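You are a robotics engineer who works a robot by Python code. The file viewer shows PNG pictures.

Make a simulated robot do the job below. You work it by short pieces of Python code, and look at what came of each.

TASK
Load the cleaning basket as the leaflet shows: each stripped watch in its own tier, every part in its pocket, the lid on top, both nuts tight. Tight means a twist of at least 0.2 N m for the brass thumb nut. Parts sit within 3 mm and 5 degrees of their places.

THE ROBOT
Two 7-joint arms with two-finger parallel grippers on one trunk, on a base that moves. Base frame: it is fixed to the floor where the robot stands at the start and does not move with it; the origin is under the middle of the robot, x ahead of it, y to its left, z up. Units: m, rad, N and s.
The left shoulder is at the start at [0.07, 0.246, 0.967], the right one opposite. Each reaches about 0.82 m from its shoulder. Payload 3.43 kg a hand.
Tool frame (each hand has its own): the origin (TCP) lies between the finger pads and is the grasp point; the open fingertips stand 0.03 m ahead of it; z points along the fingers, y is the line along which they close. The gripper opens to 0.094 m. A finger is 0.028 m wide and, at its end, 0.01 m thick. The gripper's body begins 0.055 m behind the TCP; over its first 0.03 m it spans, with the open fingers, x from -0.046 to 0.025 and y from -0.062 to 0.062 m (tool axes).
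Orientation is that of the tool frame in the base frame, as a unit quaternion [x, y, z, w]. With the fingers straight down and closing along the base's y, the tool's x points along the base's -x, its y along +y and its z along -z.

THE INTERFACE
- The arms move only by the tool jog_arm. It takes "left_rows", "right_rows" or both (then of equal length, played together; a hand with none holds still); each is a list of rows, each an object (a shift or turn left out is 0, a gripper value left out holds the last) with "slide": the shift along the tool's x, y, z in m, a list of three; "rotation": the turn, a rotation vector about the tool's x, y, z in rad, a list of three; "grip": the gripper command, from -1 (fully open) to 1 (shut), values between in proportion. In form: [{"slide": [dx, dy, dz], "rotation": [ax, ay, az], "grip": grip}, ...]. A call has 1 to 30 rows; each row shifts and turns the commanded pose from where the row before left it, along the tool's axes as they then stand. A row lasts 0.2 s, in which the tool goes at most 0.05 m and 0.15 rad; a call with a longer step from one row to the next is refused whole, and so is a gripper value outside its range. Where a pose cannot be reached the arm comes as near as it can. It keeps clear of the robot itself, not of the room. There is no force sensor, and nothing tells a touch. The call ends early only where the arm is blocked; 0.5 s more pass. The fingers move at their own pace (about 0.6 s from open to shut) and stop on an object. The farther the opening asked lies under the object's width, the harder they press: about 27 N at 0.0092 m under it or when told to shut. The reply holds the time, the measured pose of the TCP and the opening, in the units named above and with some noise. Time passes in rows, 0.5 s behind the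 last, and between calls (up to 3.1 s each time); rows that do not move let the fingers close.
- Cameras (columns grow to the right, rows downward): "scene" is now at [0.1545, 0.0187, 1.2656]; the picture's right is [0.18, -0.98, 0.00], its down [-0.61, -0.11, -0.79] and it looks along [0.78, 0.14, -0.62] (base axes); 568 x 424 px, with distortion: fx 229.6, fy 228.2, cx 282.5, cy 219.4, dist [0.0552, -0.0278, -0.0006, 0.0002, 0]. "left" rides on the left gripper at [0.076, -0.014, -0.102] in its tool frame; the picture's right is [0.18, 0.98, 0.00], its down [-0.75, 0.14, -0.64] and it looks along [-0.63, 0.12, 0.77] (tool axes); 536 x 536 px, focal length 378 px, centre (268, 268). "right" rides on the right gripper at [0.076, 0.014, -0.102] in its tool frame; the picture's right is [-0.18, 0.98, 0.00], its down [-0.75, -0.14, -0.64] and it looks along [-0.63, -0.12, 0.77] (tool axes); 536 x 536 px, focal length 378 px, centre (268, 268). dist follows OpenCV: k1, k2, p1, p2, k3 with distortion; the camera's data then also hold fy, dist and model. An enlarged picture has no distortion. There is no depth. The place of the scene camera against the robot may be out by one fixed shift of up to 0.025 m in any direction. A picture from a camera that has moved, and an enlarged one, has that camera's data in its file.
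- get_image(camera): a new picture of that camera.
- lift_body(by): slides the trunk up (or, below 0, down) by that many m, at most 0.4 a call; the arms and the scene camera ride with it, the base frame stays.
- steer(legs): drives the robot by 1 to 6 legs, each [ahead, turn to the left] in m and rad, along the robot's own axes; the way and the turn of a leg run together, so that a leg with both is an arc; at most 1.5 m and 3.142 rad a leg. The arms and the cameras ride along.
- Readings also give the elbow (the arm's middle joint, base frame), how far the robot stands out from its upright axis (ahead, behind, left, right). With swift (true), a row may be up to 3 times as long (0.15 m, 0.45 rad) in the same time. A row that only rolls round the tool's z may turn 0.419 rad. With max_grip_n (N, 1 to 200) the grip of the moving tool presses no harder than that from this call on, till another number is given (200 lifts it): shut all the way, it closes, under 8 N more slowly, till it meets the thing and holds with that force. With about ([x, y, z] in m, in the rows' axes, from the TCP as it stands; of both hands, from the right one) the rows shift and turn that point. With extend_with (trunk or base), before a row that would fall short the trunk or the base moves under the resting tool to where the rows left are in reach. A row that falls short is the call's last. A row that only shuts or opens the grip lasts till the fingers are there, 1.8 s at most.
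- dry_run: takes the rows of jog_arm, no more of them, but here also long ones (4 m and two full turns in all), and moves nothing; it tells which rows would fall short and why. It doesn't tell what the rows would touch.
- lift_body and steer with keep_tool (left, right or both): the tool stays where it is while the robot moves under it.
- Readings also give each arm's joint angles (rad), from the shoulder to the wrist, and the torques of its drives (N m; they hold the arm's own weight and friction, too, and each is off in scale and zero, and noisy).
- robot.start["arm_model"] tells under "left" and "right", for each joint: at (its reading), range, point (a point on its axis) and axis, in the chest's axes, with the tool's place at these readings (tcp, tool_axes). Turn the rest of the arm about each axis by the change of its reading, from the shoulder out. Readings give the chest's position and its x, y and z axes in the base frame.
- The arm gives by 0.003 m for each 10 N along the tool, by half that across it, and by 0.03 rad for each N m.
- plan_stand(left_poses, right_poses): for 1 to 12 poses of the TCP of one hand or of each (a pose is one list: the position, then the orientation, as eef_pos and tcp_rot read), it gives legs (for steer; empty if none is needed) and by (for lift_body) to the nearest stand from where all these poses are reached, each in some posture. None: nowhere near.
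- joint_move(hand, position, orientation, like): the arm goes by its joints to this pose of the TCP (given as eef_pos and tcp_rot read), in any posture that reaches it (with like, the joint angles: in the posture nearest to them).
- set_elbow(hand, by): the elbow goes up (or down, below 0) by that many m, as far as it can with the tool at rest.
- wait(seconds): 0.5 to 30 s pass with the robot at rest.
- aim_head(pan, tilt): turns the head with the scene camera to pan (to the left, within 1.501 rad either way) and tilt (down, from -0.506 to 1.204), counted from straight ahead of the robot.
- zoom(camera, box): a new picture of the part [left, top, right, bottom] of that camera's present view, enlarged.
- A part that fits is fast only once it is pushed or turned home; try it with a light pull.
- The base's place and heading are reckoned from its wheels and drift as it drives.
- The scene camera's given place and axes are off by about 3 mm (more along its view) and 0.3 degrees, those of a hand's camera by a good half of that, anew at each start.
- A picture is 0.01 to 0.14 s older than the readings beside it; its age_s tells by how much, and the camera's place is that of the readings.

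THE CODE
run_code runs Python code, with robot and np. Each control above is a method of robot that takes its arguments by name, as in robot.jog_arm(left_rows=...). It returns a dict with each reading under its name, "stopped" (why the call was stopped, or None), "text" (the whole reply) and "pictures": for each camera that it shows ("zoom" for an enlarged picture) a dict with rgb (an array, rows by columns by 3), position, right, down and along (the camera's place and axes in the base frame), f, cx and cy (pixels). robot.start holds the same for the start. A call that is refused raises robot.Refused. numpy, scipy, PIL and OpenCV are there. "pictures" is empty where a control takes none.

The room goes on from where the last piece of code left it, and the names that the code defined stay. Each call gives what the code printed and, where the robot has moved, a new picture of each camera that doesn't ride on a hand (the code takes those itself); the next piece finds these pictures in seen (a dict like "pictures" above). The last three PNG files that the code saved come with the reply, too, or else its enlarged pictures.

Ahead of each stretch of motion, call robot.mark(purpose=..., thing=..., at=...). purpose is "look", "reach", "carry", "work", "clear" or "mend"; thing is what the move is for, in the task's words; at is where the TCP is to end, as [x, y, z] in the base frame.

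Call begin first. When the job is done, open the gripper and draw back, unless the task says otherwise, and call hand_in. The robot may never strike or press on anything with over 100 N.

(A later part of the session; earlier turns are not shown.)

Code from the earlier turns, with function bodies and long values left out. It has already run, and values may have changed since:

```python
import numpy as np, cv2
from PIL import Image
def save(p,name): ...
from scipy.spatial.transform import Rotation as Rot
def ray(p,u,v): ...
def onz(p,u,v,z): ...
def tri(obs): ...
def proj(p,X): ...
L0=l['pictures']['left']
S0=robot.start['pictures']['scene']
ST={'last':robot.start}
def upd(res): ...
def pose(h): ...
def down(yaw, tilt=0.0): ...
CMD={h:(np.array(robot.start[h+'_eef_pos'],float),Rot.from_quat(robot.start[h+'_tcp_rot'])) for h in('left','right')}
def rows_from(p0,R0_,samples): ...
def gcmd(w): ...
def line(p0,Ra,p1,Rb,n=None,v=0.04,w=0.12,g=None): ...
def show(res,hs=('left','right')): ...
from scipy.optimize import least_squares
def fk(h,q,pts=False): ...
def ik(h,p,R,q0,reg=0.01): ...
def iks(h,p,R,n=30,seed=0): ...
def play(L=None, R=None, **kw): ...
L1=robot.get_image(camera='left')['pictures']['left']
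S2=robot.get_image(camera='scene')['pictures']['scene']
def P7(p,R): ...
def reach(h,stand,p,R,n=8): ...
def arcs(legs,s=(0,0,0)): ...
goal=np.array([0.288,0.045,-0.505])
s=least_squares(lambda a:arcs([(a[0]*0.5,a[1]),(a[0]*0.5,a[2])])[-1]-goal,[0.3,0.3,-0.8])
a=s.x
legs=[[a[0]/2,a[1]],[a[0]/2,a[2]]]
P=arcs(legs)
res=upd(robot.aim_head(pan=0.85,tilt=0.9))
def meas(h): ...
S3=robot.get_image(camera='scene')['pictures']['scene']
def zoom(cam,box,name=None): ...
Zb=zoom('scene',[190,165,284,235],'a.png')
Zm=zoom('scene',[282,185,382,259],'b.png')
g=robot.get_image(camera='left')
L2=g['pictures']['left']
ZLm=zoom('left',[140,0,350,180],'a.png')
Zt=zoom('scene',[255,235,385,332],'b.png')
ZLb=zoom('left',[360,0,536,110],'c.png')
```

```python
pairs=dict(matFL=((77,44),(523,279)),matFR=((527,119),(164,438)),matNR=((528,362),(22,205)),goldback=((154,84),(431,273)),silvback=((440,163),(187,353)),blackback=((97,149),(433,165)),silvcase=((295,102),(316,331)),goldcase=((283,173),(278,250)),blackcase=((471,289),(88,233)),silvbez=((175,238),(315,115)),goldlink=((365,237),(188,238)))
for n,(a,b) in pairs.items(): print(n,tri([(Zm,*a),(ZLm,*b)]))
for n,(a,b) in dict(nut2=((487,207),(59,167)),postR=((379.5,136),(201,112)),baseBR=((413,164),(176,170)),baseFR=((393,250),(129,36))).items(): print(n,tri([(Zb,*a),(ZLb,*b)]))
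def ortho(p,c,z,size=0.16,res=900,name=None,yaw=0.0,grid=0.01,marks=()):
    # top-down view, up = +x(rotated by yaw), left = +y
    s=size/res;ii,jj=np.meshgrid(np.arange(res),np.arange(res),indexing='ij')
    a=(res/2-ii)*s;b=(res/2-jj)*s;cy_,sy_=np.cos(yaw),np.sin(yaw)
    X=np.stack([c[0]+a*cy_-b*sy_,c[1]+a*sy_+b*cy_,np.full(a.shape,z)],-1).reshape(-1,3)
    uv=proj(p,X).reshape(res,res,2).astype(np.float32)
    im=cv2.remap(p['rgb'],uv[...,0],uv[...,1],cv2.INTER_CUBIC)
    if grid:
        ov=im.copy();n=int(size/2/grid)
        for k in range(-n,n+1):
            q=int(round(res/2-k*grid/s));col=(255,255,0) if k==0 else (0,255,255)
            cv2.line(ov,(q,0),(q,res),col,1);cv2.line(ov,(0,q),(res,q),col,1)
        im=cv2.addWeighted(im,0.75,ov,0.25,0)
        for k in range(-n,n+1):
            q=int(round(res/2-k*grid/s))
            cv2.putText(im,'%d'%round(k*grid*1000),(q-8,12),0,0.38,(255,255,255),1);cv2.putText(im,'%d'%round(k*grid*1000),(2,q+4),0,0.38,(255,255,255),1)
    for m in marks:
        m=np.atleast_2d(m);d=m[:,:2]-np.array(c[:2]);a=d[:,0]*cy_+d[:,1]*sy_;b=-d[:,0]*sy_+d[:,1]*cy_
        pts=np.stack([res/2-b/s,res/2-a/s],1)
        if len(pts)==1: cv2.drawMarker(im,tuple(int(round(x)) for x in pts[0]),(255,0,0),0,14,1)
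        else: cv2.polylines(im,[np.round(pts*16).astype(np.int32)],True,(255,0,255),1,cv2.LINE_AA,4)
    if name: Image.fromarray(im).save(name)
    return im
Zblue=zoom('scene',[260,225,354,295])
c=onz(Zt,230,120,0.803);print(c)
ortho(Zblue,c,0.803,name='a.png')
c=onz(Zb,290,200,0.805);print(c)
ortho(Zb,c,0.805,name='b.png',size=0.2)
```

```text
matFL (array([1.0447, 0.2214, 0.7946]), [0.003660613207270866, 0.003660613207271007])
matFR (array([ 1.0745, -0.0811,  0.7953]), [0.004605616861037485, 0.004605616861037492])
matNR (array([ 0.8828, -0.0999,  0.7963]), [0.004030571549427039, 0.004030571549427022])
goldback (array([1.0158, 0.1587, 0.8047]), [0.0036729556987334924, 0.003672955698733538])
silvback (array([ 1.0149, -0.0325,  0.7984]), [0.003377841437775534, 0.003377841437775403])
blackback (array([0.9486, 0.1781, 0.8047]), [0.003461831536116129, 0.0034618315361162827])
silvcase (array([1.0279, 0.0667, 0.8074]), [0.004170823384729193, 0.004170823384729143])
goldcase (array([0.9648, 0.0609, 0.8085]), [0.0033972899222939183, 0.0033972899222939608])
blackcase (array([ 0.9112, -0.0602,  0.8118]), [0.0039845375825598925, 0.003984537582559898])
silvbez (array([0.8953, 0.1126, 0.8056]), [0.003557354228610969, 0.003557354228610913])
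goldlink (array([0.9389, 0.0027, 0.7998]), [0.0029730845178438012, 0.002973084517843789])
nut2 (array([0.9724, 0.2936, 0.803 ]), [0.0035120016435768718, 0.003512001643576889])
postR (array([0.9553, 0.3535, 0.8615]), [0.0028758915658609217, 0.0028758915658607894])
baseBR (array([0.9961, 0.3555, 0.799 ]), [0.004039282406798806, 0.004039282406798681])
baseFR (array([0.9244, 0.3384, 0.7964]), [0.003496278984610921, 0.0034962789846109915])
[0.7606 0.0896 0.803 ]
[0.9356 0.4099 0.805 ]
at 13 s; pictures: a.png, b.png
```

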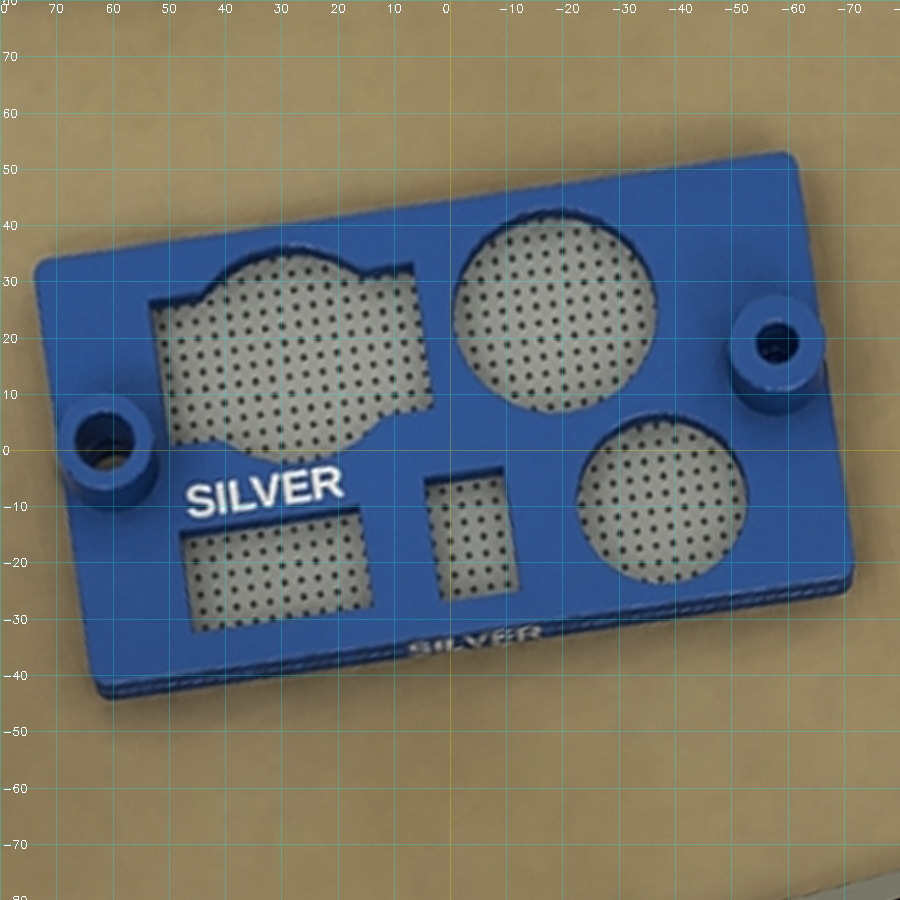

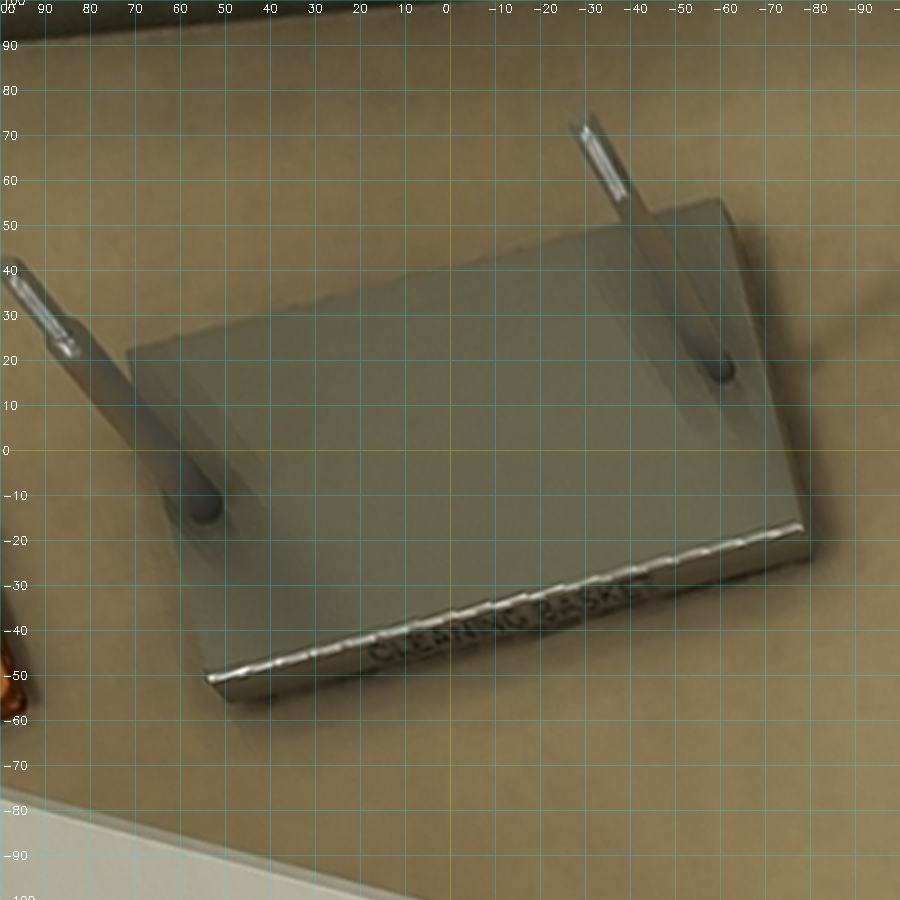

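```python
ps=[]
for i in range(6):
    g=robot.get_image(camera='left');p=g['pictures']['left'];ps.append(np.r_[p['position'],p['along'],p['right']])
print(g['text'],g['taken'])
print(np.array(ps))
zoom('left',[50,120,200,270],'a.png');zoom('left',[350,170,500,320],'b.png')
p,R=pose('left');print(R.inv().apply(ps[0][:3]-p),R.inv().apply(ps[0][3:6]),R.inv().apply(ps[0][6:]))
c=onz(Zm,290,200,0.805);print(c)
ortho(Zm,c,0.805,name='c.png',size=0.32,res=1100,grid=0.02)
```

```text
taken 
[[ 0.7838  0.1621  1.5249  0.6082 -0.207  -0.7663  0.3215  0.9469 -0.0006]
 [ 0.7838  0.1621  1.5249  0.6082 -0.207  -0.7663  0.3215  0.9469 -0.0006]
 [ 0.7838  0.1621  1.5249  0.6082 -0.207  -0.7663  0.3215  0.9469 -0.0006]
 [ 0.7838  0.1621  1.5249  0.6082 -0.207  -0.7663  0.3215  0.9469 -0.0006]
 [ 0.7838  0.1621  1.5249  0.6082 -0.207  -0.7663  0.3215  0.9469 -0.0006]
 [ 0.7838  0.1621  1.5249  0.6082 -0.207  -0.7663  0.3215  0.9469 -0.0006]]
[ 0.0767 -0.0152 -0.1031] [-0.6302  0.117   0.7676] [0.1834 0.983  0.0007]
[0.9492 0.0492 0.805 ]
at 13 s; pictures: a.png, b.png, c.png
```

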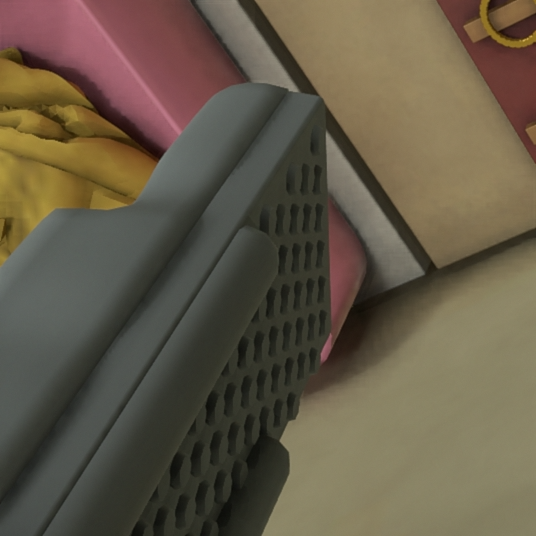

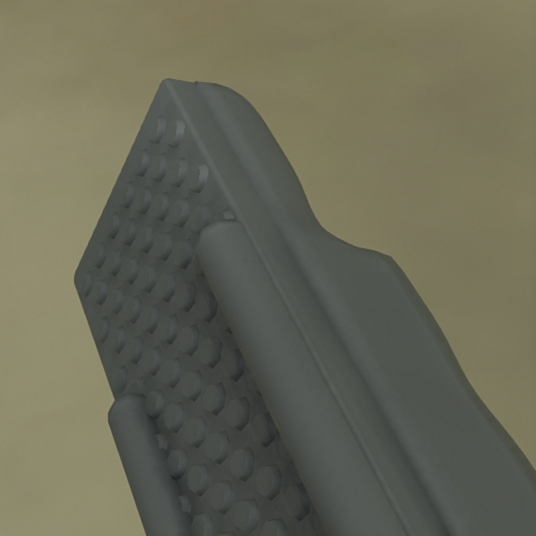

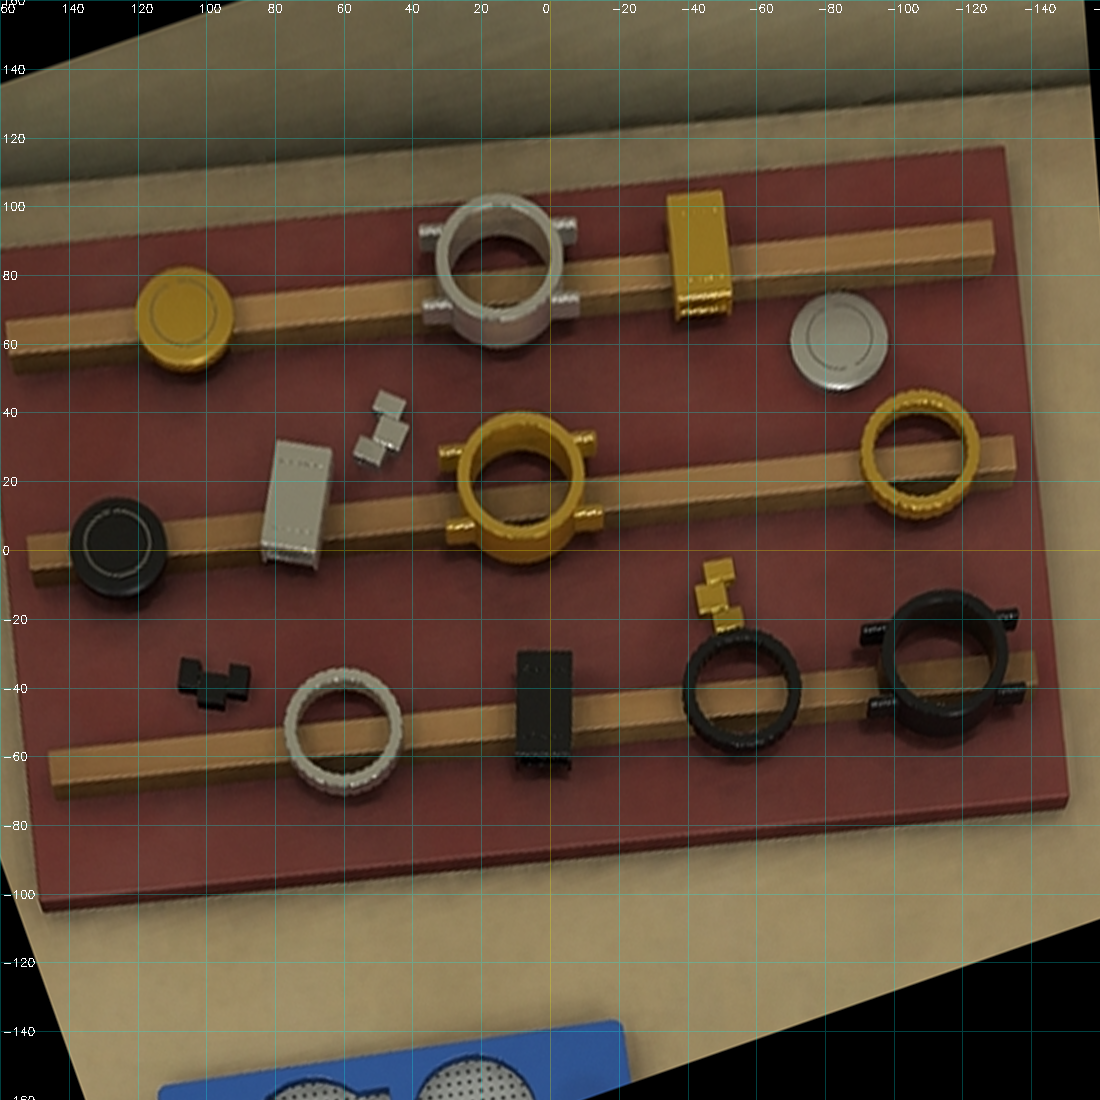

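```python
for uv in((110,151),(170,155),(210,157),(320,165),(360,168)): print('wall foot',onz(S2,*uv,0.0))
for uv in((0,353),(536,126),(268,240)): print('edge',onz(ZLb,*uv,0.792))
print(onz(ZLm,84,497,0.792),onz(ZLm,536,308,0.792))
Fa=zoom('left',[50,120,200,270]);Fb=zoom('left',[350,170,500,320])
# nominal mount
pm=np.array([0.076,-0.014,-0.102])
def camR(p): return np.stack([p['right'],p['down'],p['along']],1)
p,R=pose('left')
Rm=R.inv().as_matrix()@camR(L2);print(Rm)
print('L0',Rot.from_quat(robot.start['left_tcp_rot']).inv().as_matrix()@camR(L0),Rot.from_quat(robot.start['left_tcp_rot']).inv().apply(L0['position']-np.array(robot.start['left_eef_pos'])))
print('L1',down(0).inv().apply(L1['position']-np.array([0.4499,0.3595,1.2214])))
def toolcam(p,pm=pm,Rm=Rm):
    q=dict(p);q['position']=pm;q['right'],q['down'],q['along']=Rm.T;return q
for P_,uv,y in((Fa,(324,97),-0.047),(Fa,(331,337),-0.047),(Fb,(165,79),0.047),(Fb,(74,277),0.047)):
    o,d=ray(toolcam(P_),*uv);print(o+d*(y-o[1])/d[1], o+d*(0.03-o[2])/d[2])
Image.fromarray(S2['rgb'][100:260,80:440]).resize((1440,640),Image.BICUBIC).save('a.png')
Image.fromarray(S0['rgb'][0:250,310:568]).resize((1032,1000),Image.BICUBIC).save('b.png')
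```

```text
wall foot [0.9475 1.3103 0.    ]
wall foot [0.989  0.9187 0.    ]
wall foot [1.0218 0.6584 0.    ]
wall foot [ 1.0863 -0.0628  0.    ]
wall foot [ 1.1058 -0.318   0.    ]
edge [1.0657 0.2498 0.792 ]
edge [1.0388 0.5516 0.792 ]
edge [1.0518 0.4095 0.792 ]
[ 1.1018 -0.1651  0.792 ] [1.0685 0.2302 0.792 ]
[[ 0.1834 -0.7545 -0.6302]
 [ 0.983   0.1413  0.117 ]
 [ 0.0007 -0.6409  0.7676]]
L0 [[ 0.1836 -0.7534 -0.6314]
 [ 0.983   0.1408  0.1179]
 [ 0.     -0.6424  0.7664]] [ 0.0765 -0.0159 -0.1032]
L1 [ 0.0748 -0.0145 -0.1031]
[ 0.0187 -0.047   0.0216] [ 0.0148 -0.0492  0.03  ]
[-0.008  -0.047   0.0215] [-0.0138 -0.0493  0.03  ]
[0.0158 0.047  0.0276] [0.0147 0.0481 0.03  ]
[-0.0114  0.047   0.028 ] [-0.0127  0.0479  0.03  ]
at 13 s; pictures: a.png, b.png
```

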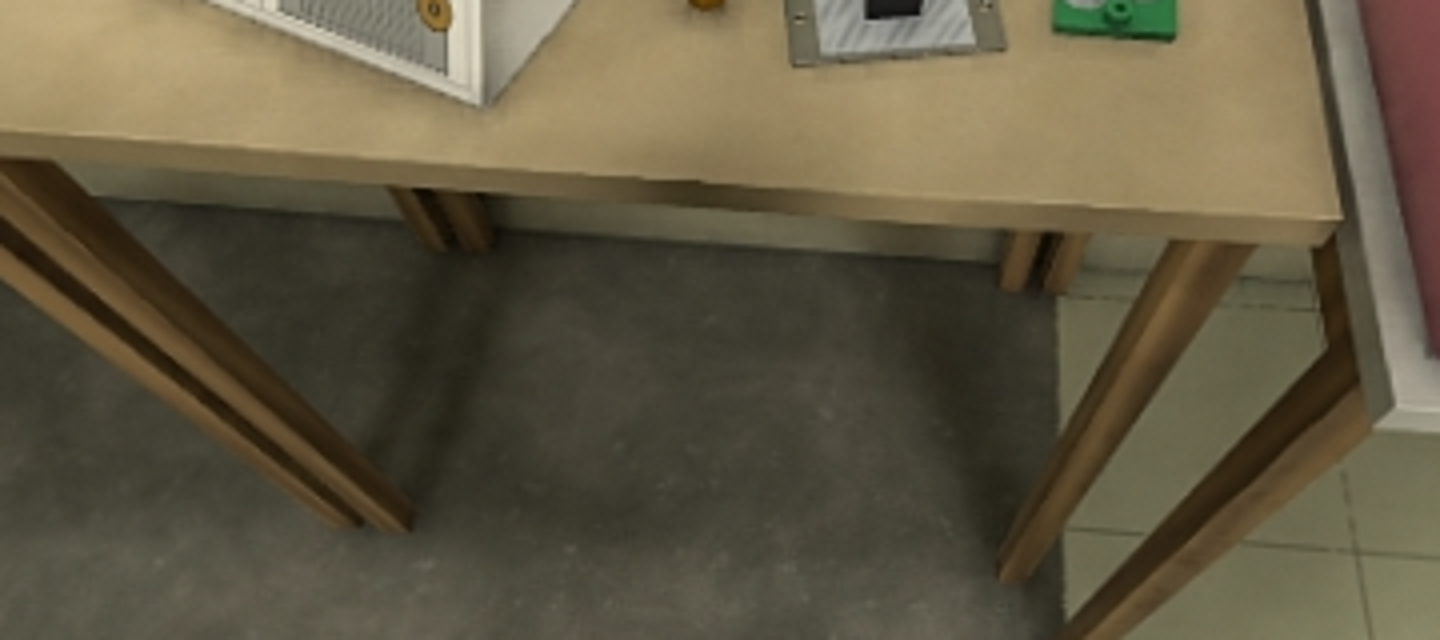

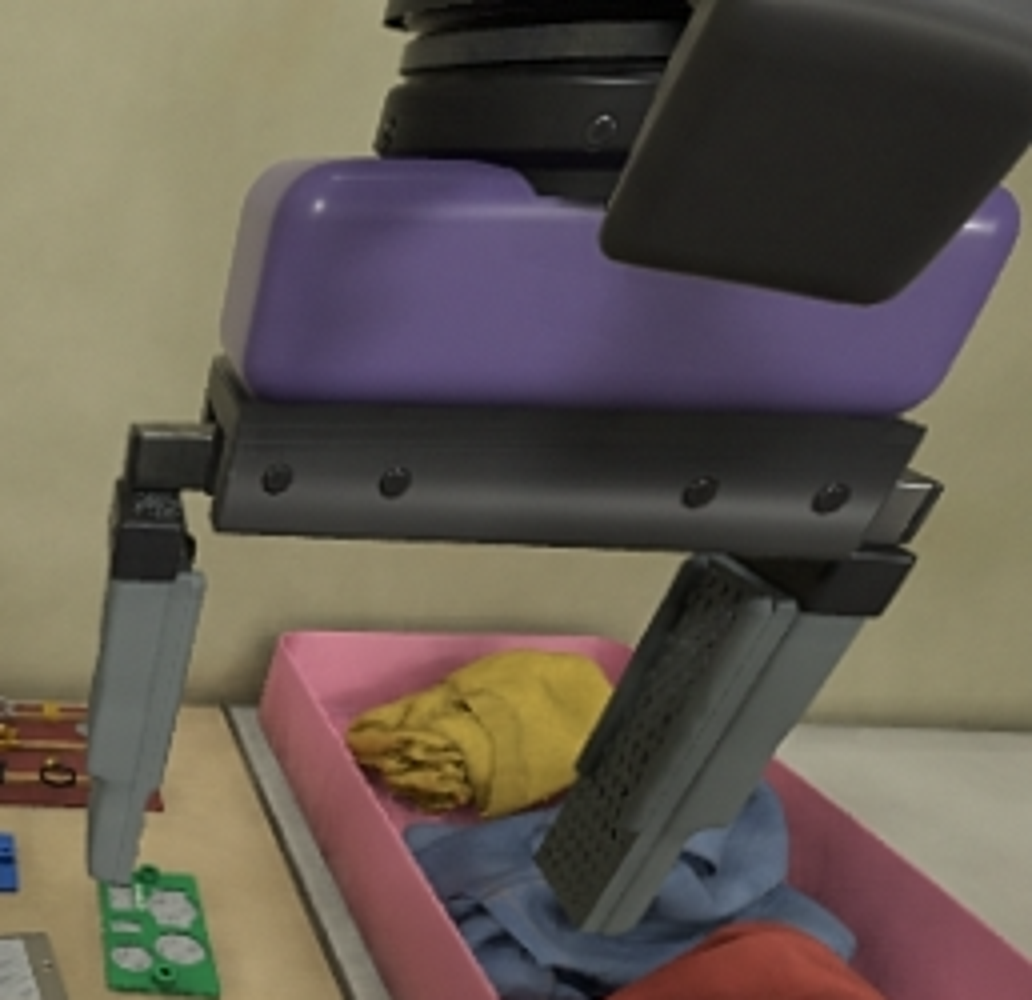

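```python
def chest():
    s=ST['last'];return np.array(s['chest position']),Rot.from_matrix(np.array(s['chest axes']).T)
LEAF=np.array([[0.52,0.287,0.795],[0.67,0.247,1.062],[0.772,0.645,1.062],[0.622,0.685,0.795]])
aa,bb=np.meshgrid(np.linspace(0,1,30),np.linspace(0,1,40));LP=LEAF[0]+aa.reshape(-1,1)*(LEAF[1]-LEAF[0])+bb.reshape(-1,1)*(LEAF[3]-LEAF[0])
def clearance(q,h='left'):
    c,Rc=chest();t,B,P=fk(h,q,True);P=Rc.apply(P)+c;t=Rc.apply(t)+c;B=Rc.as_matrix()@B
    segs=[(P[1],P[2]),(P[2],P[3]),(P[3],P[4]),(P[4],P[5]),(P[5],t-0.07*B[:,2]),(t-0.11*B[:,2],t-0.11*B[:,2]+0.07*B[:,0])]
    ds=[]
    for a,b in segs:
        X=a+np.linspace(0,1,8)[:,None]*(b-a);ds.append(np.min(np.linalg.norm(X[:,None]-LP[None],axis=2)))
    return np.array(ds),P[3]
def ikw(p,R,q0,h='left',reg=0.01):
    c,Rc=chest();return ik(h,Rc.inv().apply(np.array(p)-c),Rc.inv()*R,np.array(q0),reg=reg)
def trace(poses,q0=None,h='left',verbose=True):
    q=np.array(ST['last'][h+'_joint angles']) if q0 is None else q0;p0,Ra=CMD[h] if q0 is None else poses[0][1:]
    for nm,p,R in poses:
        mn=9;em=0
        for (a,B,_) in line(np.array(p0),Ra,np.array(p),R,v=0.05,w=0.25):
            q,e,an=ikw(a,B,q,h,reg=0.005);d,el=clearance(q,h);mn=min(mn,d.min());em=max(em,e)
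        if verbose: print(nm,q.round(2),'err %.4f %.3f'%(em,an),'clear',d.round(3),'min %.3f'%mn,'elbow',el.round(2))
        p0,Ra=p,R
    return q
D=np.radians
_=trace([('blue',[0.762,0.093,0.825],down(D(-82))),('up',[0.80,0.12,0.93],down(D(-82))),('ab',[0.94,0.3,0.93],down(D(-76))),('base',[0.94,0.41,0.835],down(D(-76))),('base up',[0.94,0.41,0.93],down(D(-76))),('orange',[0.90,0.57,0.83],down(D(-76))),('base up',[0.94,0.41,0.93],down(D(-76))),('scase',[1.03,0.067,0.83],down(D(-85))),('sback',[1.012,-0.033,0.825],down(D(5))),('bcase',[0.91,-0.06,0.83],down(D(-85))),('green',[0.71,-0.09,0.83],down(D(-130))),('green',[0.71,-0.09,0.83],down(D(-178))),('lid',[0.64,0.05,0.84],down(D(-90))),('nut',[0.635,0.172,0.83],down(D(-90)))])
```

```text
blue [ 2.3  -0.08 -0.12  2.14  0.78 -0.25 -1.58] err 0.0000 0.000 clear [0.222 0.227 0.244 0.176 0.185 0.163] min 0.119 elbow [0.67 0.09 1.34]
up [ 2.58 -0.16 -0.29  2.16  0.74 -0.63 -1.44] err 0.0000 0.000 clear [0.226 0.25  0.293 0.191 0.182 0.135] min 0.135 elbow [0.61 0.1  1.39]
ab [ 2.34  0.28 -0.65  1.6   0.65 -0.91 -1.52] err 0.0000 0.000 clear [0.213 0.213 0.253 0.233 0.248 0.216] min 0.144 elbow [0.7  0.2  1.34]
base [ 2.11  0.62 -0.62  1.35  0.61 -0.82 -1.73] err 0.0000 0.000 clear [0.187 0.171 0.185 0.176 0.224 0.221] min 0.171 elbow [0.74 0.28 1.26]
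base up [ 2.32  0.48 -0.79  1.45  0.67 -0.99 -1.69] err 0.0000 0.000 clear [0.205 0.202 0.236 0.213 0.221 0.189] min 0.182 elbow [0.72 0.26 1.32]
orange [ 2.1   0.98 -0.72  1.05  0.61 -0.99 -1.91] err 0.0000 0.000 clear [0.182 0.153 0.126 0.107 0.149 0.157] min 0.107 elbow [0.71 0.38 1.22]
base up [ 2.34  0.5  -0.78  1.45  0.62 -0.98 -1.66] err 0.0000 0.000 clear [0.206 0.203 0.236 0.212 0.221 0.189] min 0.126 elbow [0.71 0.27 1.32]
scase [ 1.72  0.09 -0.36  0.79  0.73 -1.15 -1.04] err 0.0000 0.000 clear [0.178 0.154 0.192 0.247 0.405 0.39 ] min 0.154 elbow [0.74 0.12 1.18]
sback [ 1.57 -0.07 -0.49  0.52  0.92 -1.31  0.77] err 0.0000 0.000 clear [0.178 0.155 0.193 0.268 0.445 0.415] min 0.155 elbow [0.72 0.08 1.14]
bcase [ 1.96 -0.14 -0.08  1.24  0.42 -0.85 -0.8 ] err 0.0000 0.000 clear [0.206 0.204 0.269 0.29  0.392 0.355] min 0.166 elbow [0.69 0.06 1.25]
green [ 2.26 -0.28  0.28  1.86 -0.   -0.43 -1.15] err 0.0000 0.000 clear [0.225 0.234 0.317 0.307 0.342 0.319] min 0.210 elbow [0.63 0.03 1.32]
green [ 2.21 -0.13  0.37  1.86 -0.43 -0.48 -1.63] err 0.0000 0.000 clear [0.22  0.223 0.298 0.294 0.342 0.358] min 0.220 elbow [0.66 0.06 1.32]
lid [ 2.44 -0.19  0.22  2.42  0.1   0.   -0.87] err 0.0000 0.000 clear [0.226 0.241 0.279 0.199 0.201 0.143] min 0.143 elbow [0.62 0.07 1.36]
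nut [ 2.29 -0.11 -0.18  2.5  -1.12  0.29 -0.15] err 0.0184 0.072 clear [0.223 0.227 0.219 0.092 0.092 0.06 ] min 0.060 elbow [0.66 0.09 1.33]
at 13 s; pictures: none, as the robot has not moved
```

```python
LOG=[]
def snap(name=None):
    p=robot.get_image(camera='left')['pictures']['left'];s=ST['last']
    LOG.append(dict(p=p,pos=np.array(s['left_eef_pos']),R=Rot.from_quat(s['left_tcp_rot']),cmd=CMD['left'],w=s['left_width']))
    if name: save(p,name)
    return p
def go(p,R,g=None,v=0.04,w=0.12,n=None,**kw):
    res=play(line(*CMD['left'],np.array(p,float),R,n=n,v=v,w=w,g=g),**kw);show(res,('left',));print(' torq',res['left_joint torques'],'elbow',res['left_elbow']);return res
tgt=np.array([0.762,0.093,0.895])
print(robot.dry_run(left_rows=rows_from(*CMD['left'],line(*CMD['left'],tgt,down(D(-82)))))['text'])
robot.mark(purpose='reach',thing='blue tier',at=[0.762,0.093,0.824])
go(tgt,down(D(-82)))
H1=snap('a.png')
p,R=pose('left');print(R.inv().apply(H1['position']-p),R.inv().as_matrix()@camR(H1))
ortho(H1,[0.7606,0.0896],0.798,name='b.png')
```

```text
every row is in reach
t 17.8 stopped None
left [0.7595, 0.095, 0.8936] ypr [-81.97  -0.08  -0.09] w 0.0941 q [2.091, 1.225, 0.747, 2.239, -1.23, -1.431, 0.445]
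 torq [8.12, -4.14, 8.28, 0.12, 0.06, 0.03, 0.01] elbow [0.6985, 0.4033, 1.2003]
[ 0.0751 -0.0141 -0.1038] [[ 0.1835 -0.7551 -0.6294]
 [ 0.983   0.1405  0.1181]
 [-0.0007 -0.6404  0.768 ]]
at 18 s; pictures: scene, a.png, b.png
```

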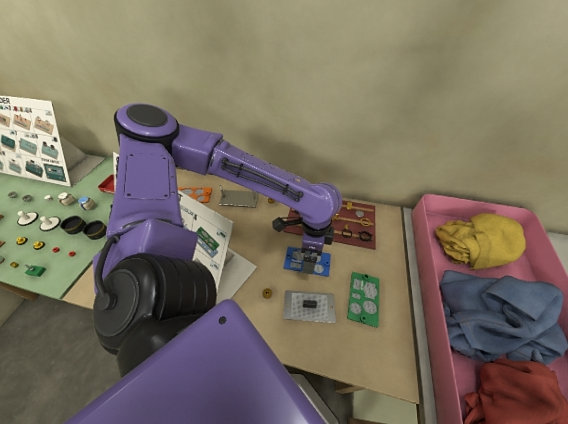

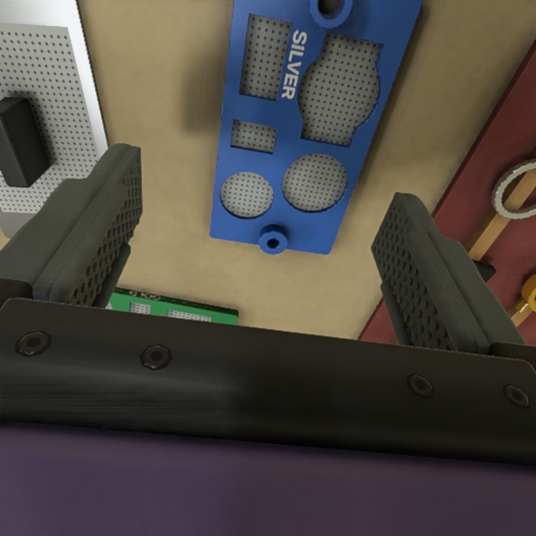

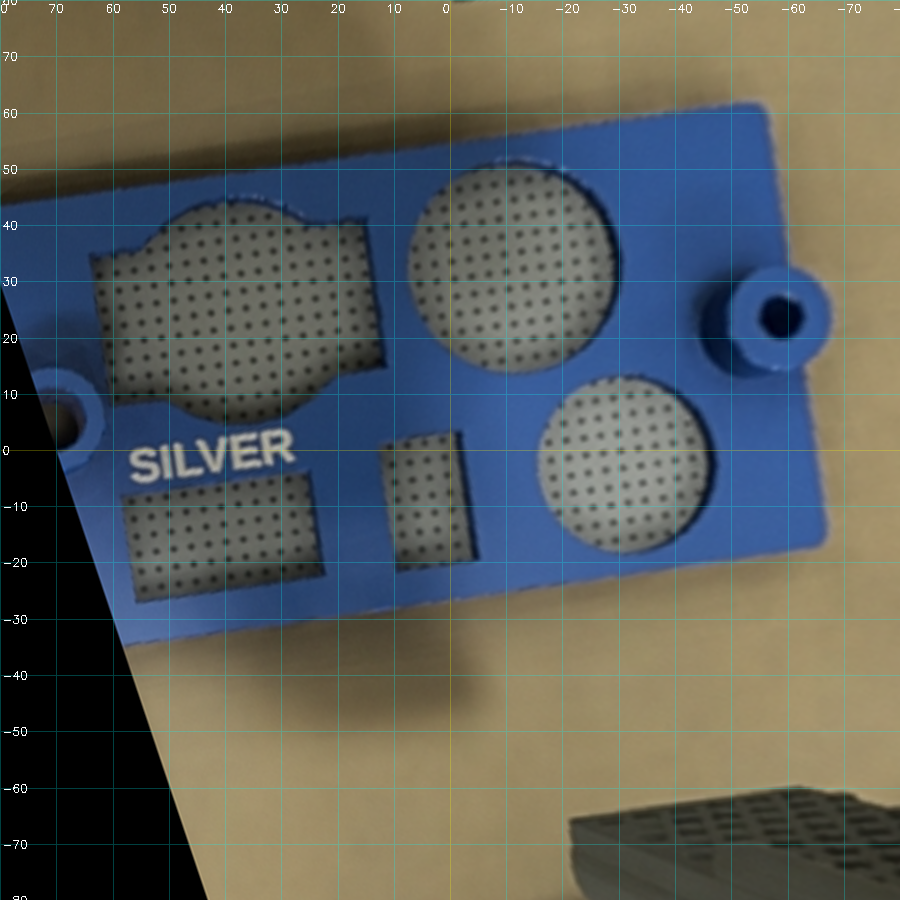

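```python
print(clearance(np.array(ST['last']['left_joint angles'])))
H1z=zoom('left',[180,0,440,260],'a.png')
H1b=zoom('left',[400,60,536,330],'b.png')
S4z=zoom('scene',[165,165,259,235],'c.png')
print({k:v for k,v in S4z.items() if k!='rgb'},Zb['position'])
```

```text
(array([0.1843, 0.1417, 0.1144, 0.1074, 0.1771, 0.1296]), array([0.6985, 0.4018, 1.2041]))
{'position': array([0.418 , 0.0504, 1.4402]), 'right': array([ 0.3307, -0.9437,  0.    ]), 'down': array([-0.7396, -0.2592, -0.6211]), 'along': array([ 0.5861,  0.2054, -0.7837]), 'f': 1376.1, 'cx': 701.8, 'cy': 326.8, 'age_s': 0.02} [0.4182 0.0503 1.4415]
at 18 s; pictures: a.png, b.png, c.png
```

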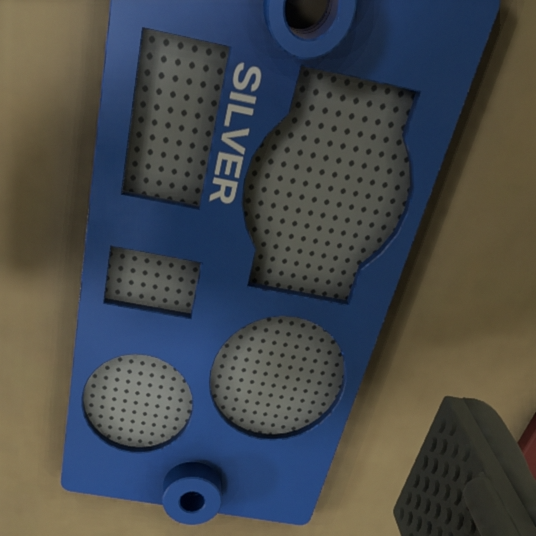

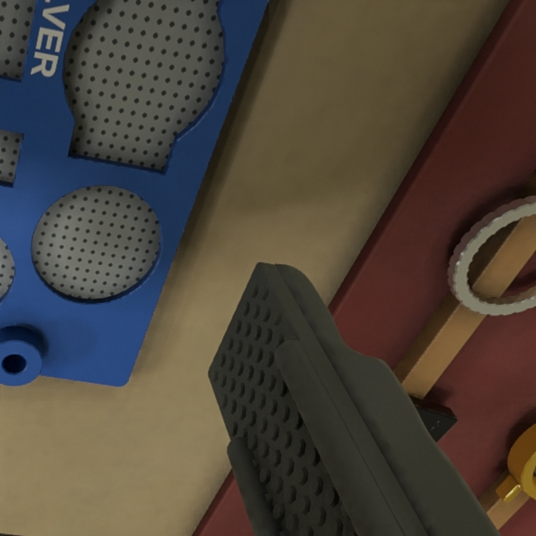

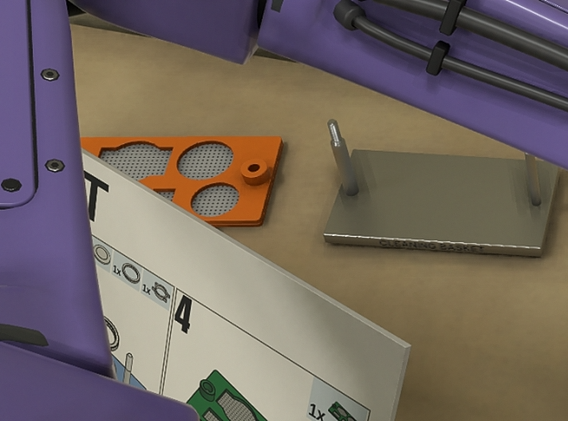

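```python
from scipy.ndimage import map_coordinates,gaussian_filter
def circ(cx,cy,r,n=40,a0=0,a1=2*np.pi):
    a=a0+(a1-a0)*(np.arange(n)+.5)/n;N=np.c_[np.cos(a),np.sin(a)];return np.array([cx,cy])+r*N,N
def seg(a,b,nrm,n=10,m=0.1):
    t=np.linspace(m,1-m,n)[:,None];return np.array(a)+t*(np.array(b)-np.array(a)),np.tile(nrm,(n,1)).astype(float)
def cat(L): return np.vstack([l[0] for l in L]),np.vstack([l[1] for l in L])
def rect(cx,cy,w,h,n=10,m=0.1):
    x0,x1,y0,y1=cx-w/2,cx+w/2,cy-h/2,cy+h/2
    return cat([seg((x0,y0),(x1,y0),(0,-1),n,m),seg((x1,y0),(x1,y1),(1,0),n,m),seg((x1,y1),(x0,y1),(0,1),n,m),seg((x0,y1),(x0,y0),(-1,0),n,m)])
TM=dict(L=136.,W=76.,th=5.,dp=3.,cx=-27.,cy=15.,cr=19.,cw=47.5,ch=26.,bx=20.5,by=16.,br=18.,kx=35.,ky=-19.,kr=15.,sx=-35.,sy=-23.,sw=32.,sh=18.,lx=1.,ly=-20.,lw=14.,lh=22.,hx=60.,bh=8.,bor=8.,h1=5.25,h2=3.75)
def tier_contours(m):
    # list of (pts,normals,ztop,zbot,kind) kind +1 solid, -1 hole, 0 flat edge
    a=np.arcsin(min(.99,m['ch']/2/m['cr']))+0.08
    x0,x1,y0,y1=m['cx']-m['cw']/2,m['cx']+m['cw']/2,m['cy']-m['ch']/2,m['cy']+m['ch']/2
    case=cat([circ(m['cx'],m['cy'],m['cr'],16,a,np.pi-a),circ(m['cx'],m['cy'],m['cr'],16,np.pi+a,2*np.pi-a),seg((x0,y0),(x0,y1),(-1,0)),seg((x1,y0),(x1,y1),(1,0)),seg((x0,y0),(x0+8,y0),(0,-1),4,.2),seg((x1,y0),(x1-8,y0),(0,-1),4,.2),seg((x0,y1),(x0+8,y1),(0,1),4,.2),seg((x1,y1),(x1-8,y1),(0,1),4,.2)])
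    L,W=m['L']/2,m['W']/2
    out=cat([seg((-L,-W),(L,-W),(0,-1),30,.04),seg((-L,W),(L,W),(0,1),30,.04),seg((L,-W),(L,-16),(1,0),8,.2),seg((L,W),(L,16),(1,0),8,.2),seg((-L,-W),(-L,-16),(-1,0),8,.2),seg((-L,W),(-L,16),(-1,0),8,.2)])
    C=[out+(0,-m['th'],1)]
    for c in(case,circ(m['bx'],m['by'],m['br']),circ(m['kx'],m['ky'],m['kr']),rect(m['sx'],m['sy'],m['sw'],m['sh']),rect(m['lx'],m['ly'],m['lw'],m['lh'],8)): C.append(c+(0,-m['dp'],-1))
    C.append(circ(-m['hx'],0,m['h1'],20)+(m['bh'],m['bh'],0));C.append(circ(m['hx'],0,m['h2'],20)+(m['bh'],m['bh'],0))
    return C
def frame(ps):
    # ps: x,y,z,theta(,rx,ry): theta = direction of the tier's ey
    R=Rot.from_euler('z',ps[3]-np.pi/2)
    if len(ps)>4: R=R*Rot.from_rotvec([ps[4],ps[5],0])
    return np.array(ps[:3]),R.as_matrix()
def pts3(C,o,R,cam,sel=None):
    c=R.T@(cam['position']-o)*1000;X=[];Nn=[];S=[];kinds=[]
    for i,(p,n,zt,zb,k) in enumerate(C):
        face=((c[:2]-p)*n).sum(1)*k>0 if sel is None else sel[i]
        z=np.where(face,zb,zt);X.append(np.c_[p,z]);Nn.append(np.c_[n,np.zeros(len(n))]);S.append(face);kinds+= [k]*len(n)
    return np.vstack(X)/1000@R.T+o,np.vstack(Nn)@R.T,S,np.array(kinds)
def feat(p,mode):
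    key='_f'+mode
    if key not in p:
        I=p['rgb'].astype(np.float32)
        if mode=='chroma':
            I=gaussian_filter(I,(0.8,0.8,0));F=(I+4)/(I.sum(2,keepdims=True)+12)*300
        else: F=gaussian_filter(np.log(I+12),(0.8,0.8,0))*60
        p[key]=F
    return p[key]
def findedges(cam,X,N,rng,mode,mask=None):
    uv=proj(cam,X);T=np.cross(N,R_UP(cam,N));u2=proj(cam,X+1e-4*T);t=u2-uv;t/=np.linalg.norm(t,axis=1)[:,None]+1e-12
    n=np.c_[t[:,1],-t[:,0]];sg=np.sign(((proj(cam,X+1e-4*N)-uv)*n).sum(1));n*=sg[:,None]
    s=np.arange(-rng-1,rng+1.01,0.5);Q=uv[:,None]+s[None,:,None]*n[:,None];F=feat(cam,mode)
    pr=0
    for k in(-1.5,0,1.5):
        Qk=Q+k*t[:,None];pr=pr+np.stack([map_coordinates(F[...,c],[Qk[...,1]-.5*PXO,Qk[...,0]-.5*PXO],order=1,mode='nearest') for c in range(3)],-1)/3
    g=np.linalg.norm(pr[:,2:]-pr[:,:-2],axis=2);ss=s[1:-1];i=np.argmax(g*(1-0.3*(ss/rng)**2),1);i=np.clip(i,1,len(ss)-2);ar=np.arange(len(i))
    a,b,c=g[ar,i-1],g[ar,i],g[ar,i+1];off=np.clip(0.5*(a-c)/(a-2*b+c-1e-9),-1,1)*0.5
    e=uv+(ss[i]+off)[:,None]*n;H,W=F.shape[:2]
    ok=(uv[:,0]>3)&(uv[:,0]<W-4)&(uv[:,1]>3)&(uv[:,1]<H-4)&(b>2.0)&(i>1)&(i<len(ss)-2)
    if mask is not None: ok&=mask(cam,X)
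    return e,n,ok,b
PXO=0.0
_UP=[np.array([0,0,1.])]
def R_UP(cam,N): return _UP[0]
def fit(cams,contours,m,ps,free=(),freeps=(0,1,2,3),rngs=(12,6,3,3),mode=None,mask=None,name=None,verbose=True,zprior=None):
    m=dict(m);ps=np.array(ps,float);free=list(free);freeps=list(freeps)
    def unpack(x):
        q=ps.copy();q[freeps]=x[:len(freeps)]/1000;mm=dict(m);mm.update(zip(free,x[len(freeps):]));return q,mm
    for rng in rngs:
        o,R=frame(ps);_UP[0]=R[:,2];obs=[]
        for cam in cams:
            X,N,S,K=pts3(contours(m),o,R,cam)
            if mode is None:
                e,n,ok,b=findedges(cam,X,N,rng,'chroma',mask);e2,n2,ok2,b2=findedges(cam,X,N,rng,'log',mask);f=K==0;e[f]=e2[f];ok[f]=ok2[f]
            else: e,n,ok,b=findedges(cam,X,N,rng,mode,mask)
            obs.append((cam,S,e,n,ok))
        def res(x):
            q,mm=unpack(x);o,R=frame(q);C=contours(mm);r=[]
            for cam,S,e,n,ok in obs:
                X=pts3(C,o,R,cam,S)[0];r.append((((proj(cam,X)-e)*n).sum(1))[ok])
            r.append(0.02*(x-x0))
            if zprior is not None: r.append([(q[2]-zprior[0])/zprior[1]])
            return np.concatenate(r)
        x0=np.r_[ps[freeps]*1000,[m[k] for k in free]]
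        s=least_squares(res,x0,loss='cauchy',f_scale=max(0.5,rng/6));ps,m=unpack(s.x)
    r=s.fun
    if verbose: print('fit pos',ps[:3].round(5),'ang',np.degrees(ps[3:]).round(2),'n',len(r),'med %.2f'%np.median(abs(r)),'inl %.2f'%np.mean(abs(r)<1),{k:round(m[k],2) for k in free})
    if name:
        ims=[]
        for cam,S,e,n,ok in obs:
            k=2 if len(cams)==1 else 1.4;im=cv2.resize(cam['rgb'],None,fx=k,fy=k,interpolation=cv2.INTER_CUBIC);o,R=frame(ps)
            for u,g in zip(proj(cam,pts3(contours(m),o,R,cam,S)[0]),ok): cv2.circle(im,tuple(int(round(((x+.5)*k-.5)*16)) for x in u),20,(255,0,255) if g else (255,255,0),-1,cv2.LINE_AA,4)
            ims.append(im)
        Hm=max(i.shape[0] for i in ims);Image.fromarray(np.hstack([np.pad(i,((0,Hm-i.shape[0]),(0,0),(0,0))) for i in ims])).save(name)
    return ps,m
ps,_=fit([Zblue],tier_contours,TM,[0.766,0.0905,0.803,D(8.2)],freeps=(0,1,3),rngs=(14,8,6))
allk=[k for k in TM if k not in('L','W','bor','hx','bh','h1','h2')]
ps,m1=fit([Zblue],tier_contours,TM,ps,free=allk,rngs=(8,5,3,3),name='a.png');psS=ps
ps,m2=fit([H1z],tier_contours,m1,[0.7735,0.1,0.805,D(8.2)],rngs=(25,15,8,4))
ps,m2=fit([H1z],tier_contours,m1,ps,free=allk+['h1','h2','bh'],rngs=(6,4,3),name='b.png')
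```

```text
fit pos [0.7665 0.0894 0.803 ] ang [7.91] n 355 med 0.84 inl 0.59 {}
fit pos [0.7635 0.0904 0.8078] ang [8.28] n 376 med 0.09 inl 0.94 {'th': np.float64(5.25), 'dp': np.float64(2.29), 'cx': np.float64(-25.14), 'cy': np.float64(15.11), 'cr': np.float64(19.16), 'cw': np.float64(47.21), 'ch': np.float64(25.96), 'bx': np.float64(22.02), 'by': np.float64(16.06), 'br': np.float64(18.03), 'kx': np.float64(36.01), 'ky': np.float64(-19.43), 'kr': np.float64(15.04), 'sx': np.float64(-33.22), 'sy': np.float64(-21.85), 'sw': np.float64(32.14), 'sh': np.float64(18.07), 'lx': np.float64(1.98), 'ly': np.float64(-20.9), 'lw': np.float64(14.04), 'lh': np.float64(22.27)}
fit pos [0.7714 0.1022 0.8084] ang [8.1] n 324 med 0.38 inl 0.85 {}
fit pos [0.7713 0.1032 0.8096] ang [8.08] n 348 med 0.15 inl 0.94 {'th': np.float64(5.25), 'dp': np.float64(2.05), 'cx': np.float64(-24.48), 'cy': np.float64(14.88), 'cr': np.float64(18.95), 'cw': np.float64(46.7), 'ch': np.float64(25.5), 'bx': np.float64(22.37), 'by': np.float64(15.76), 'br': np.float64(17.84), 'kx': np.float64(36.32), 'ky': np.float64(-19.58), 'kr': np.float64(14.91), 'sx': np.float64(-32.3), 'sy': np.float64(-21.97), 'sw': np.float64(32.01), 'sh': np.float64(17.91), 'lx': np.float64(2.48), 'ly': np.float64(-20.94), 'lw': np.float64(13.94), 'lh': np.float64(21.8), 'h1': np.float64(5.49), 'h2': np.float64(3.42), 'bh': np.float64(7.34)}
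at 18 s; pictures: a.png, b.png
```

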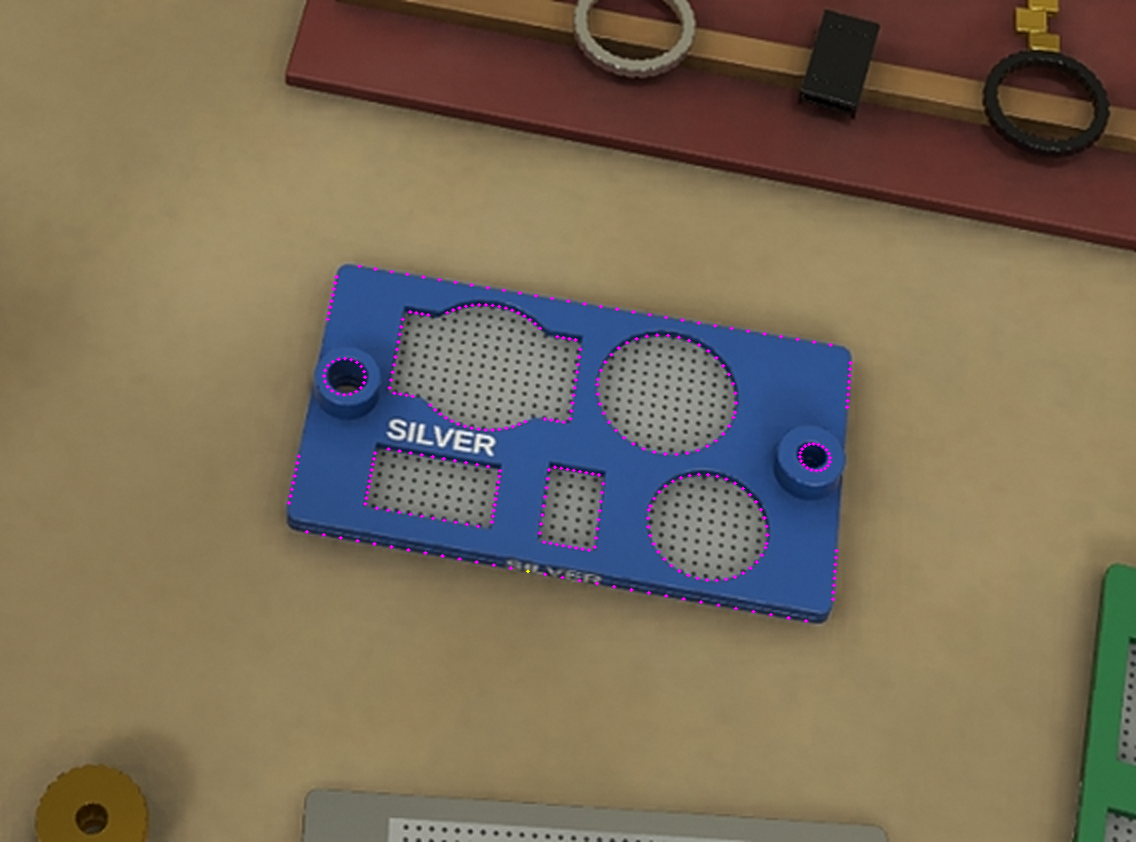

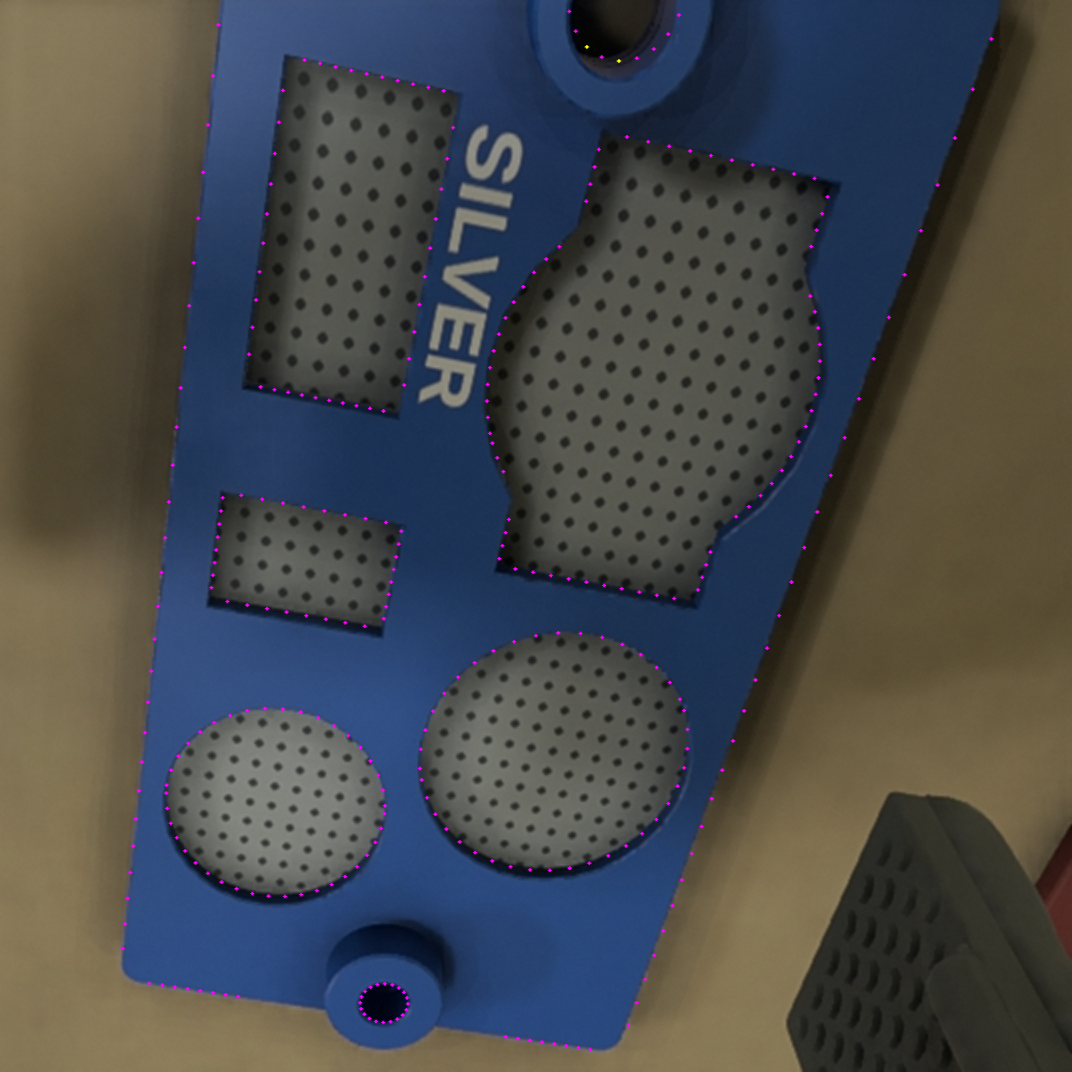

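```python
TM.update(cx=-25,cy=15,cr=19,cw=47,ch=26,bx=22,by=16,br=18,kx=36,ky=-19.5,kr=15,sx=-33,sy=-22,sw=32,sh=18,lx=2,ly=-21,lw=14,lh=22,dp=2.4,th=5.2,h1=5.2,h2=3.5,bh=7.5)
ps1,m=fit([H1z],tier_contours,TM,np.r_[ps,0,0],free=['dp','bh','h2'],freeps=range(6),rngs=(6,4,3,3))
ps1b,m=fit([H1z],tier_contours,TM,ps,free=['dp','bh','h2'],rngs=(6,4,3,3))
ps1c,m=fit([H1],tier_contours,TM,np.r_[ps,0,0],free=['dp','bh','h2'],freeps=range(6),rngs=(4,3,3))
psS,m=fit([Zblue],tier_contours,TM,np.r_[psS[:4],0,0],free=['dp','bh','h2','h1','th'],freeps=range(6),rngs=(4,3,3))
pm=np.array([0.0757,-0.0145,-0.1030])
def toolfromcam(p):
    R=camR(p)@Rm.T;return p['position']-R@pm,Rot.from_matrix(R)
def rep(R): return np.degrees((R*Rot.from_quat([0,1,0,0]).inv()).as_euler('ZYX')).round(2)
print(toolfromcam(H1)[0],rep(toolfromcam(H1)[1]),CMD['left'][0])
```

```text
fit pos [0.7714 0.1026 0.8093] ang [ 8.07 -0.33  0.51] n 330 med 0.24 inl 0.95 {'dp': np.float64(2.19), 'bh': np.float64(7.22), 'h2': np.float64(3.44)}
fit pos [0.7714 0.1024 0.8088] ang [8.07] n 329 med 0.29 inl 0.88 {'dp': np.float64(2.14), 'bh': np.float64(7.14), 'h2': np.float64(3.42)}
fit pos [0.7713 0.1026 0.8092] ang [ 7.99 -0.48  0.69] n 331 med 0.22 inl 0.97 {'dp': np.float64(2.02), 'bh': np.float64(7.52), 'h2': np.float64(3.14)}
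fit pos [0.7631 0.0904 0.8086] ang [ 8.2  -0.24 -0.14] n 361 med 0.10 inl 0.96 {'dp': np.float64(1.97), 'bh': np.float64(8.49), 'h2': np.float64(3.09), 'h1': np.float64(4.44), 'th': np.float64(5.3)}
[0.7601 0.0946 0.8943] [-81.97  -0.02  -0.01] [0.762 0.093 0.895]
at 18 s; pictures: none, as the robot has not moved
```

```python
def sync(p): CMD['left']=toolfromcam(p)
sync(H1)
go([0.7714,0.1025,0.846],down(D(-81.93)),v=0.025)
H2=snap('a.png');print(toolfromcam(H2)[0],rep(toolfromcam(H2)[1]))
H2z=zoom('left',[120,0,440,320])
ps2,m=fit([H2z],tier_contours,TM,ps1b,free=['dp','bh','h2','h1'],rngs=(12,6,4,3,3))
ps2,m=fit([H2z],tier_contours,TM,np.r_[ps2,0,0],free=['dp','bh','h2','h1'],freeps=range(6),rngs=(4,3,3),name='b.png')
```

```text
t 18.9 stopped None
left [0.7716, 0.1004, 0.847] ypr [-82.13   0.09  -0.08] w 0.0941 q [1.979, 1.176, 0.71, 2.154, -1.351, -1.283, 0.377]
 torq [8.65, -2.63, 8.01, 0.82, 0.02, 0.04, -0.01] elbow [0.7077, 0.3885, 1.1964]
[0.7718 0.1005 0.8477] [-82.21   0.02  -0.12]
fit pos [0.7715 0.1017 0.8095] ang [8.12] n 349 med 0.28 inl 0.87 {'dp': np.float64(2.14), 'bh': np.float64(7.6), 'h2': np.float64(3.36), 'h1': np.float64(4.44)}
fit pos [0.7715 0.1018 0.8098] ang [ 8.04 -0.38  0.29] n 351 med 0.28 inl 0.93 {'dp': np.float64(2.21), 'bh': np.float64(7.66), 'h2': np.float64(3.37), 'h1': np.float64(4.52)}
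at 19 s; pictures: scene, a.png, b.png
```

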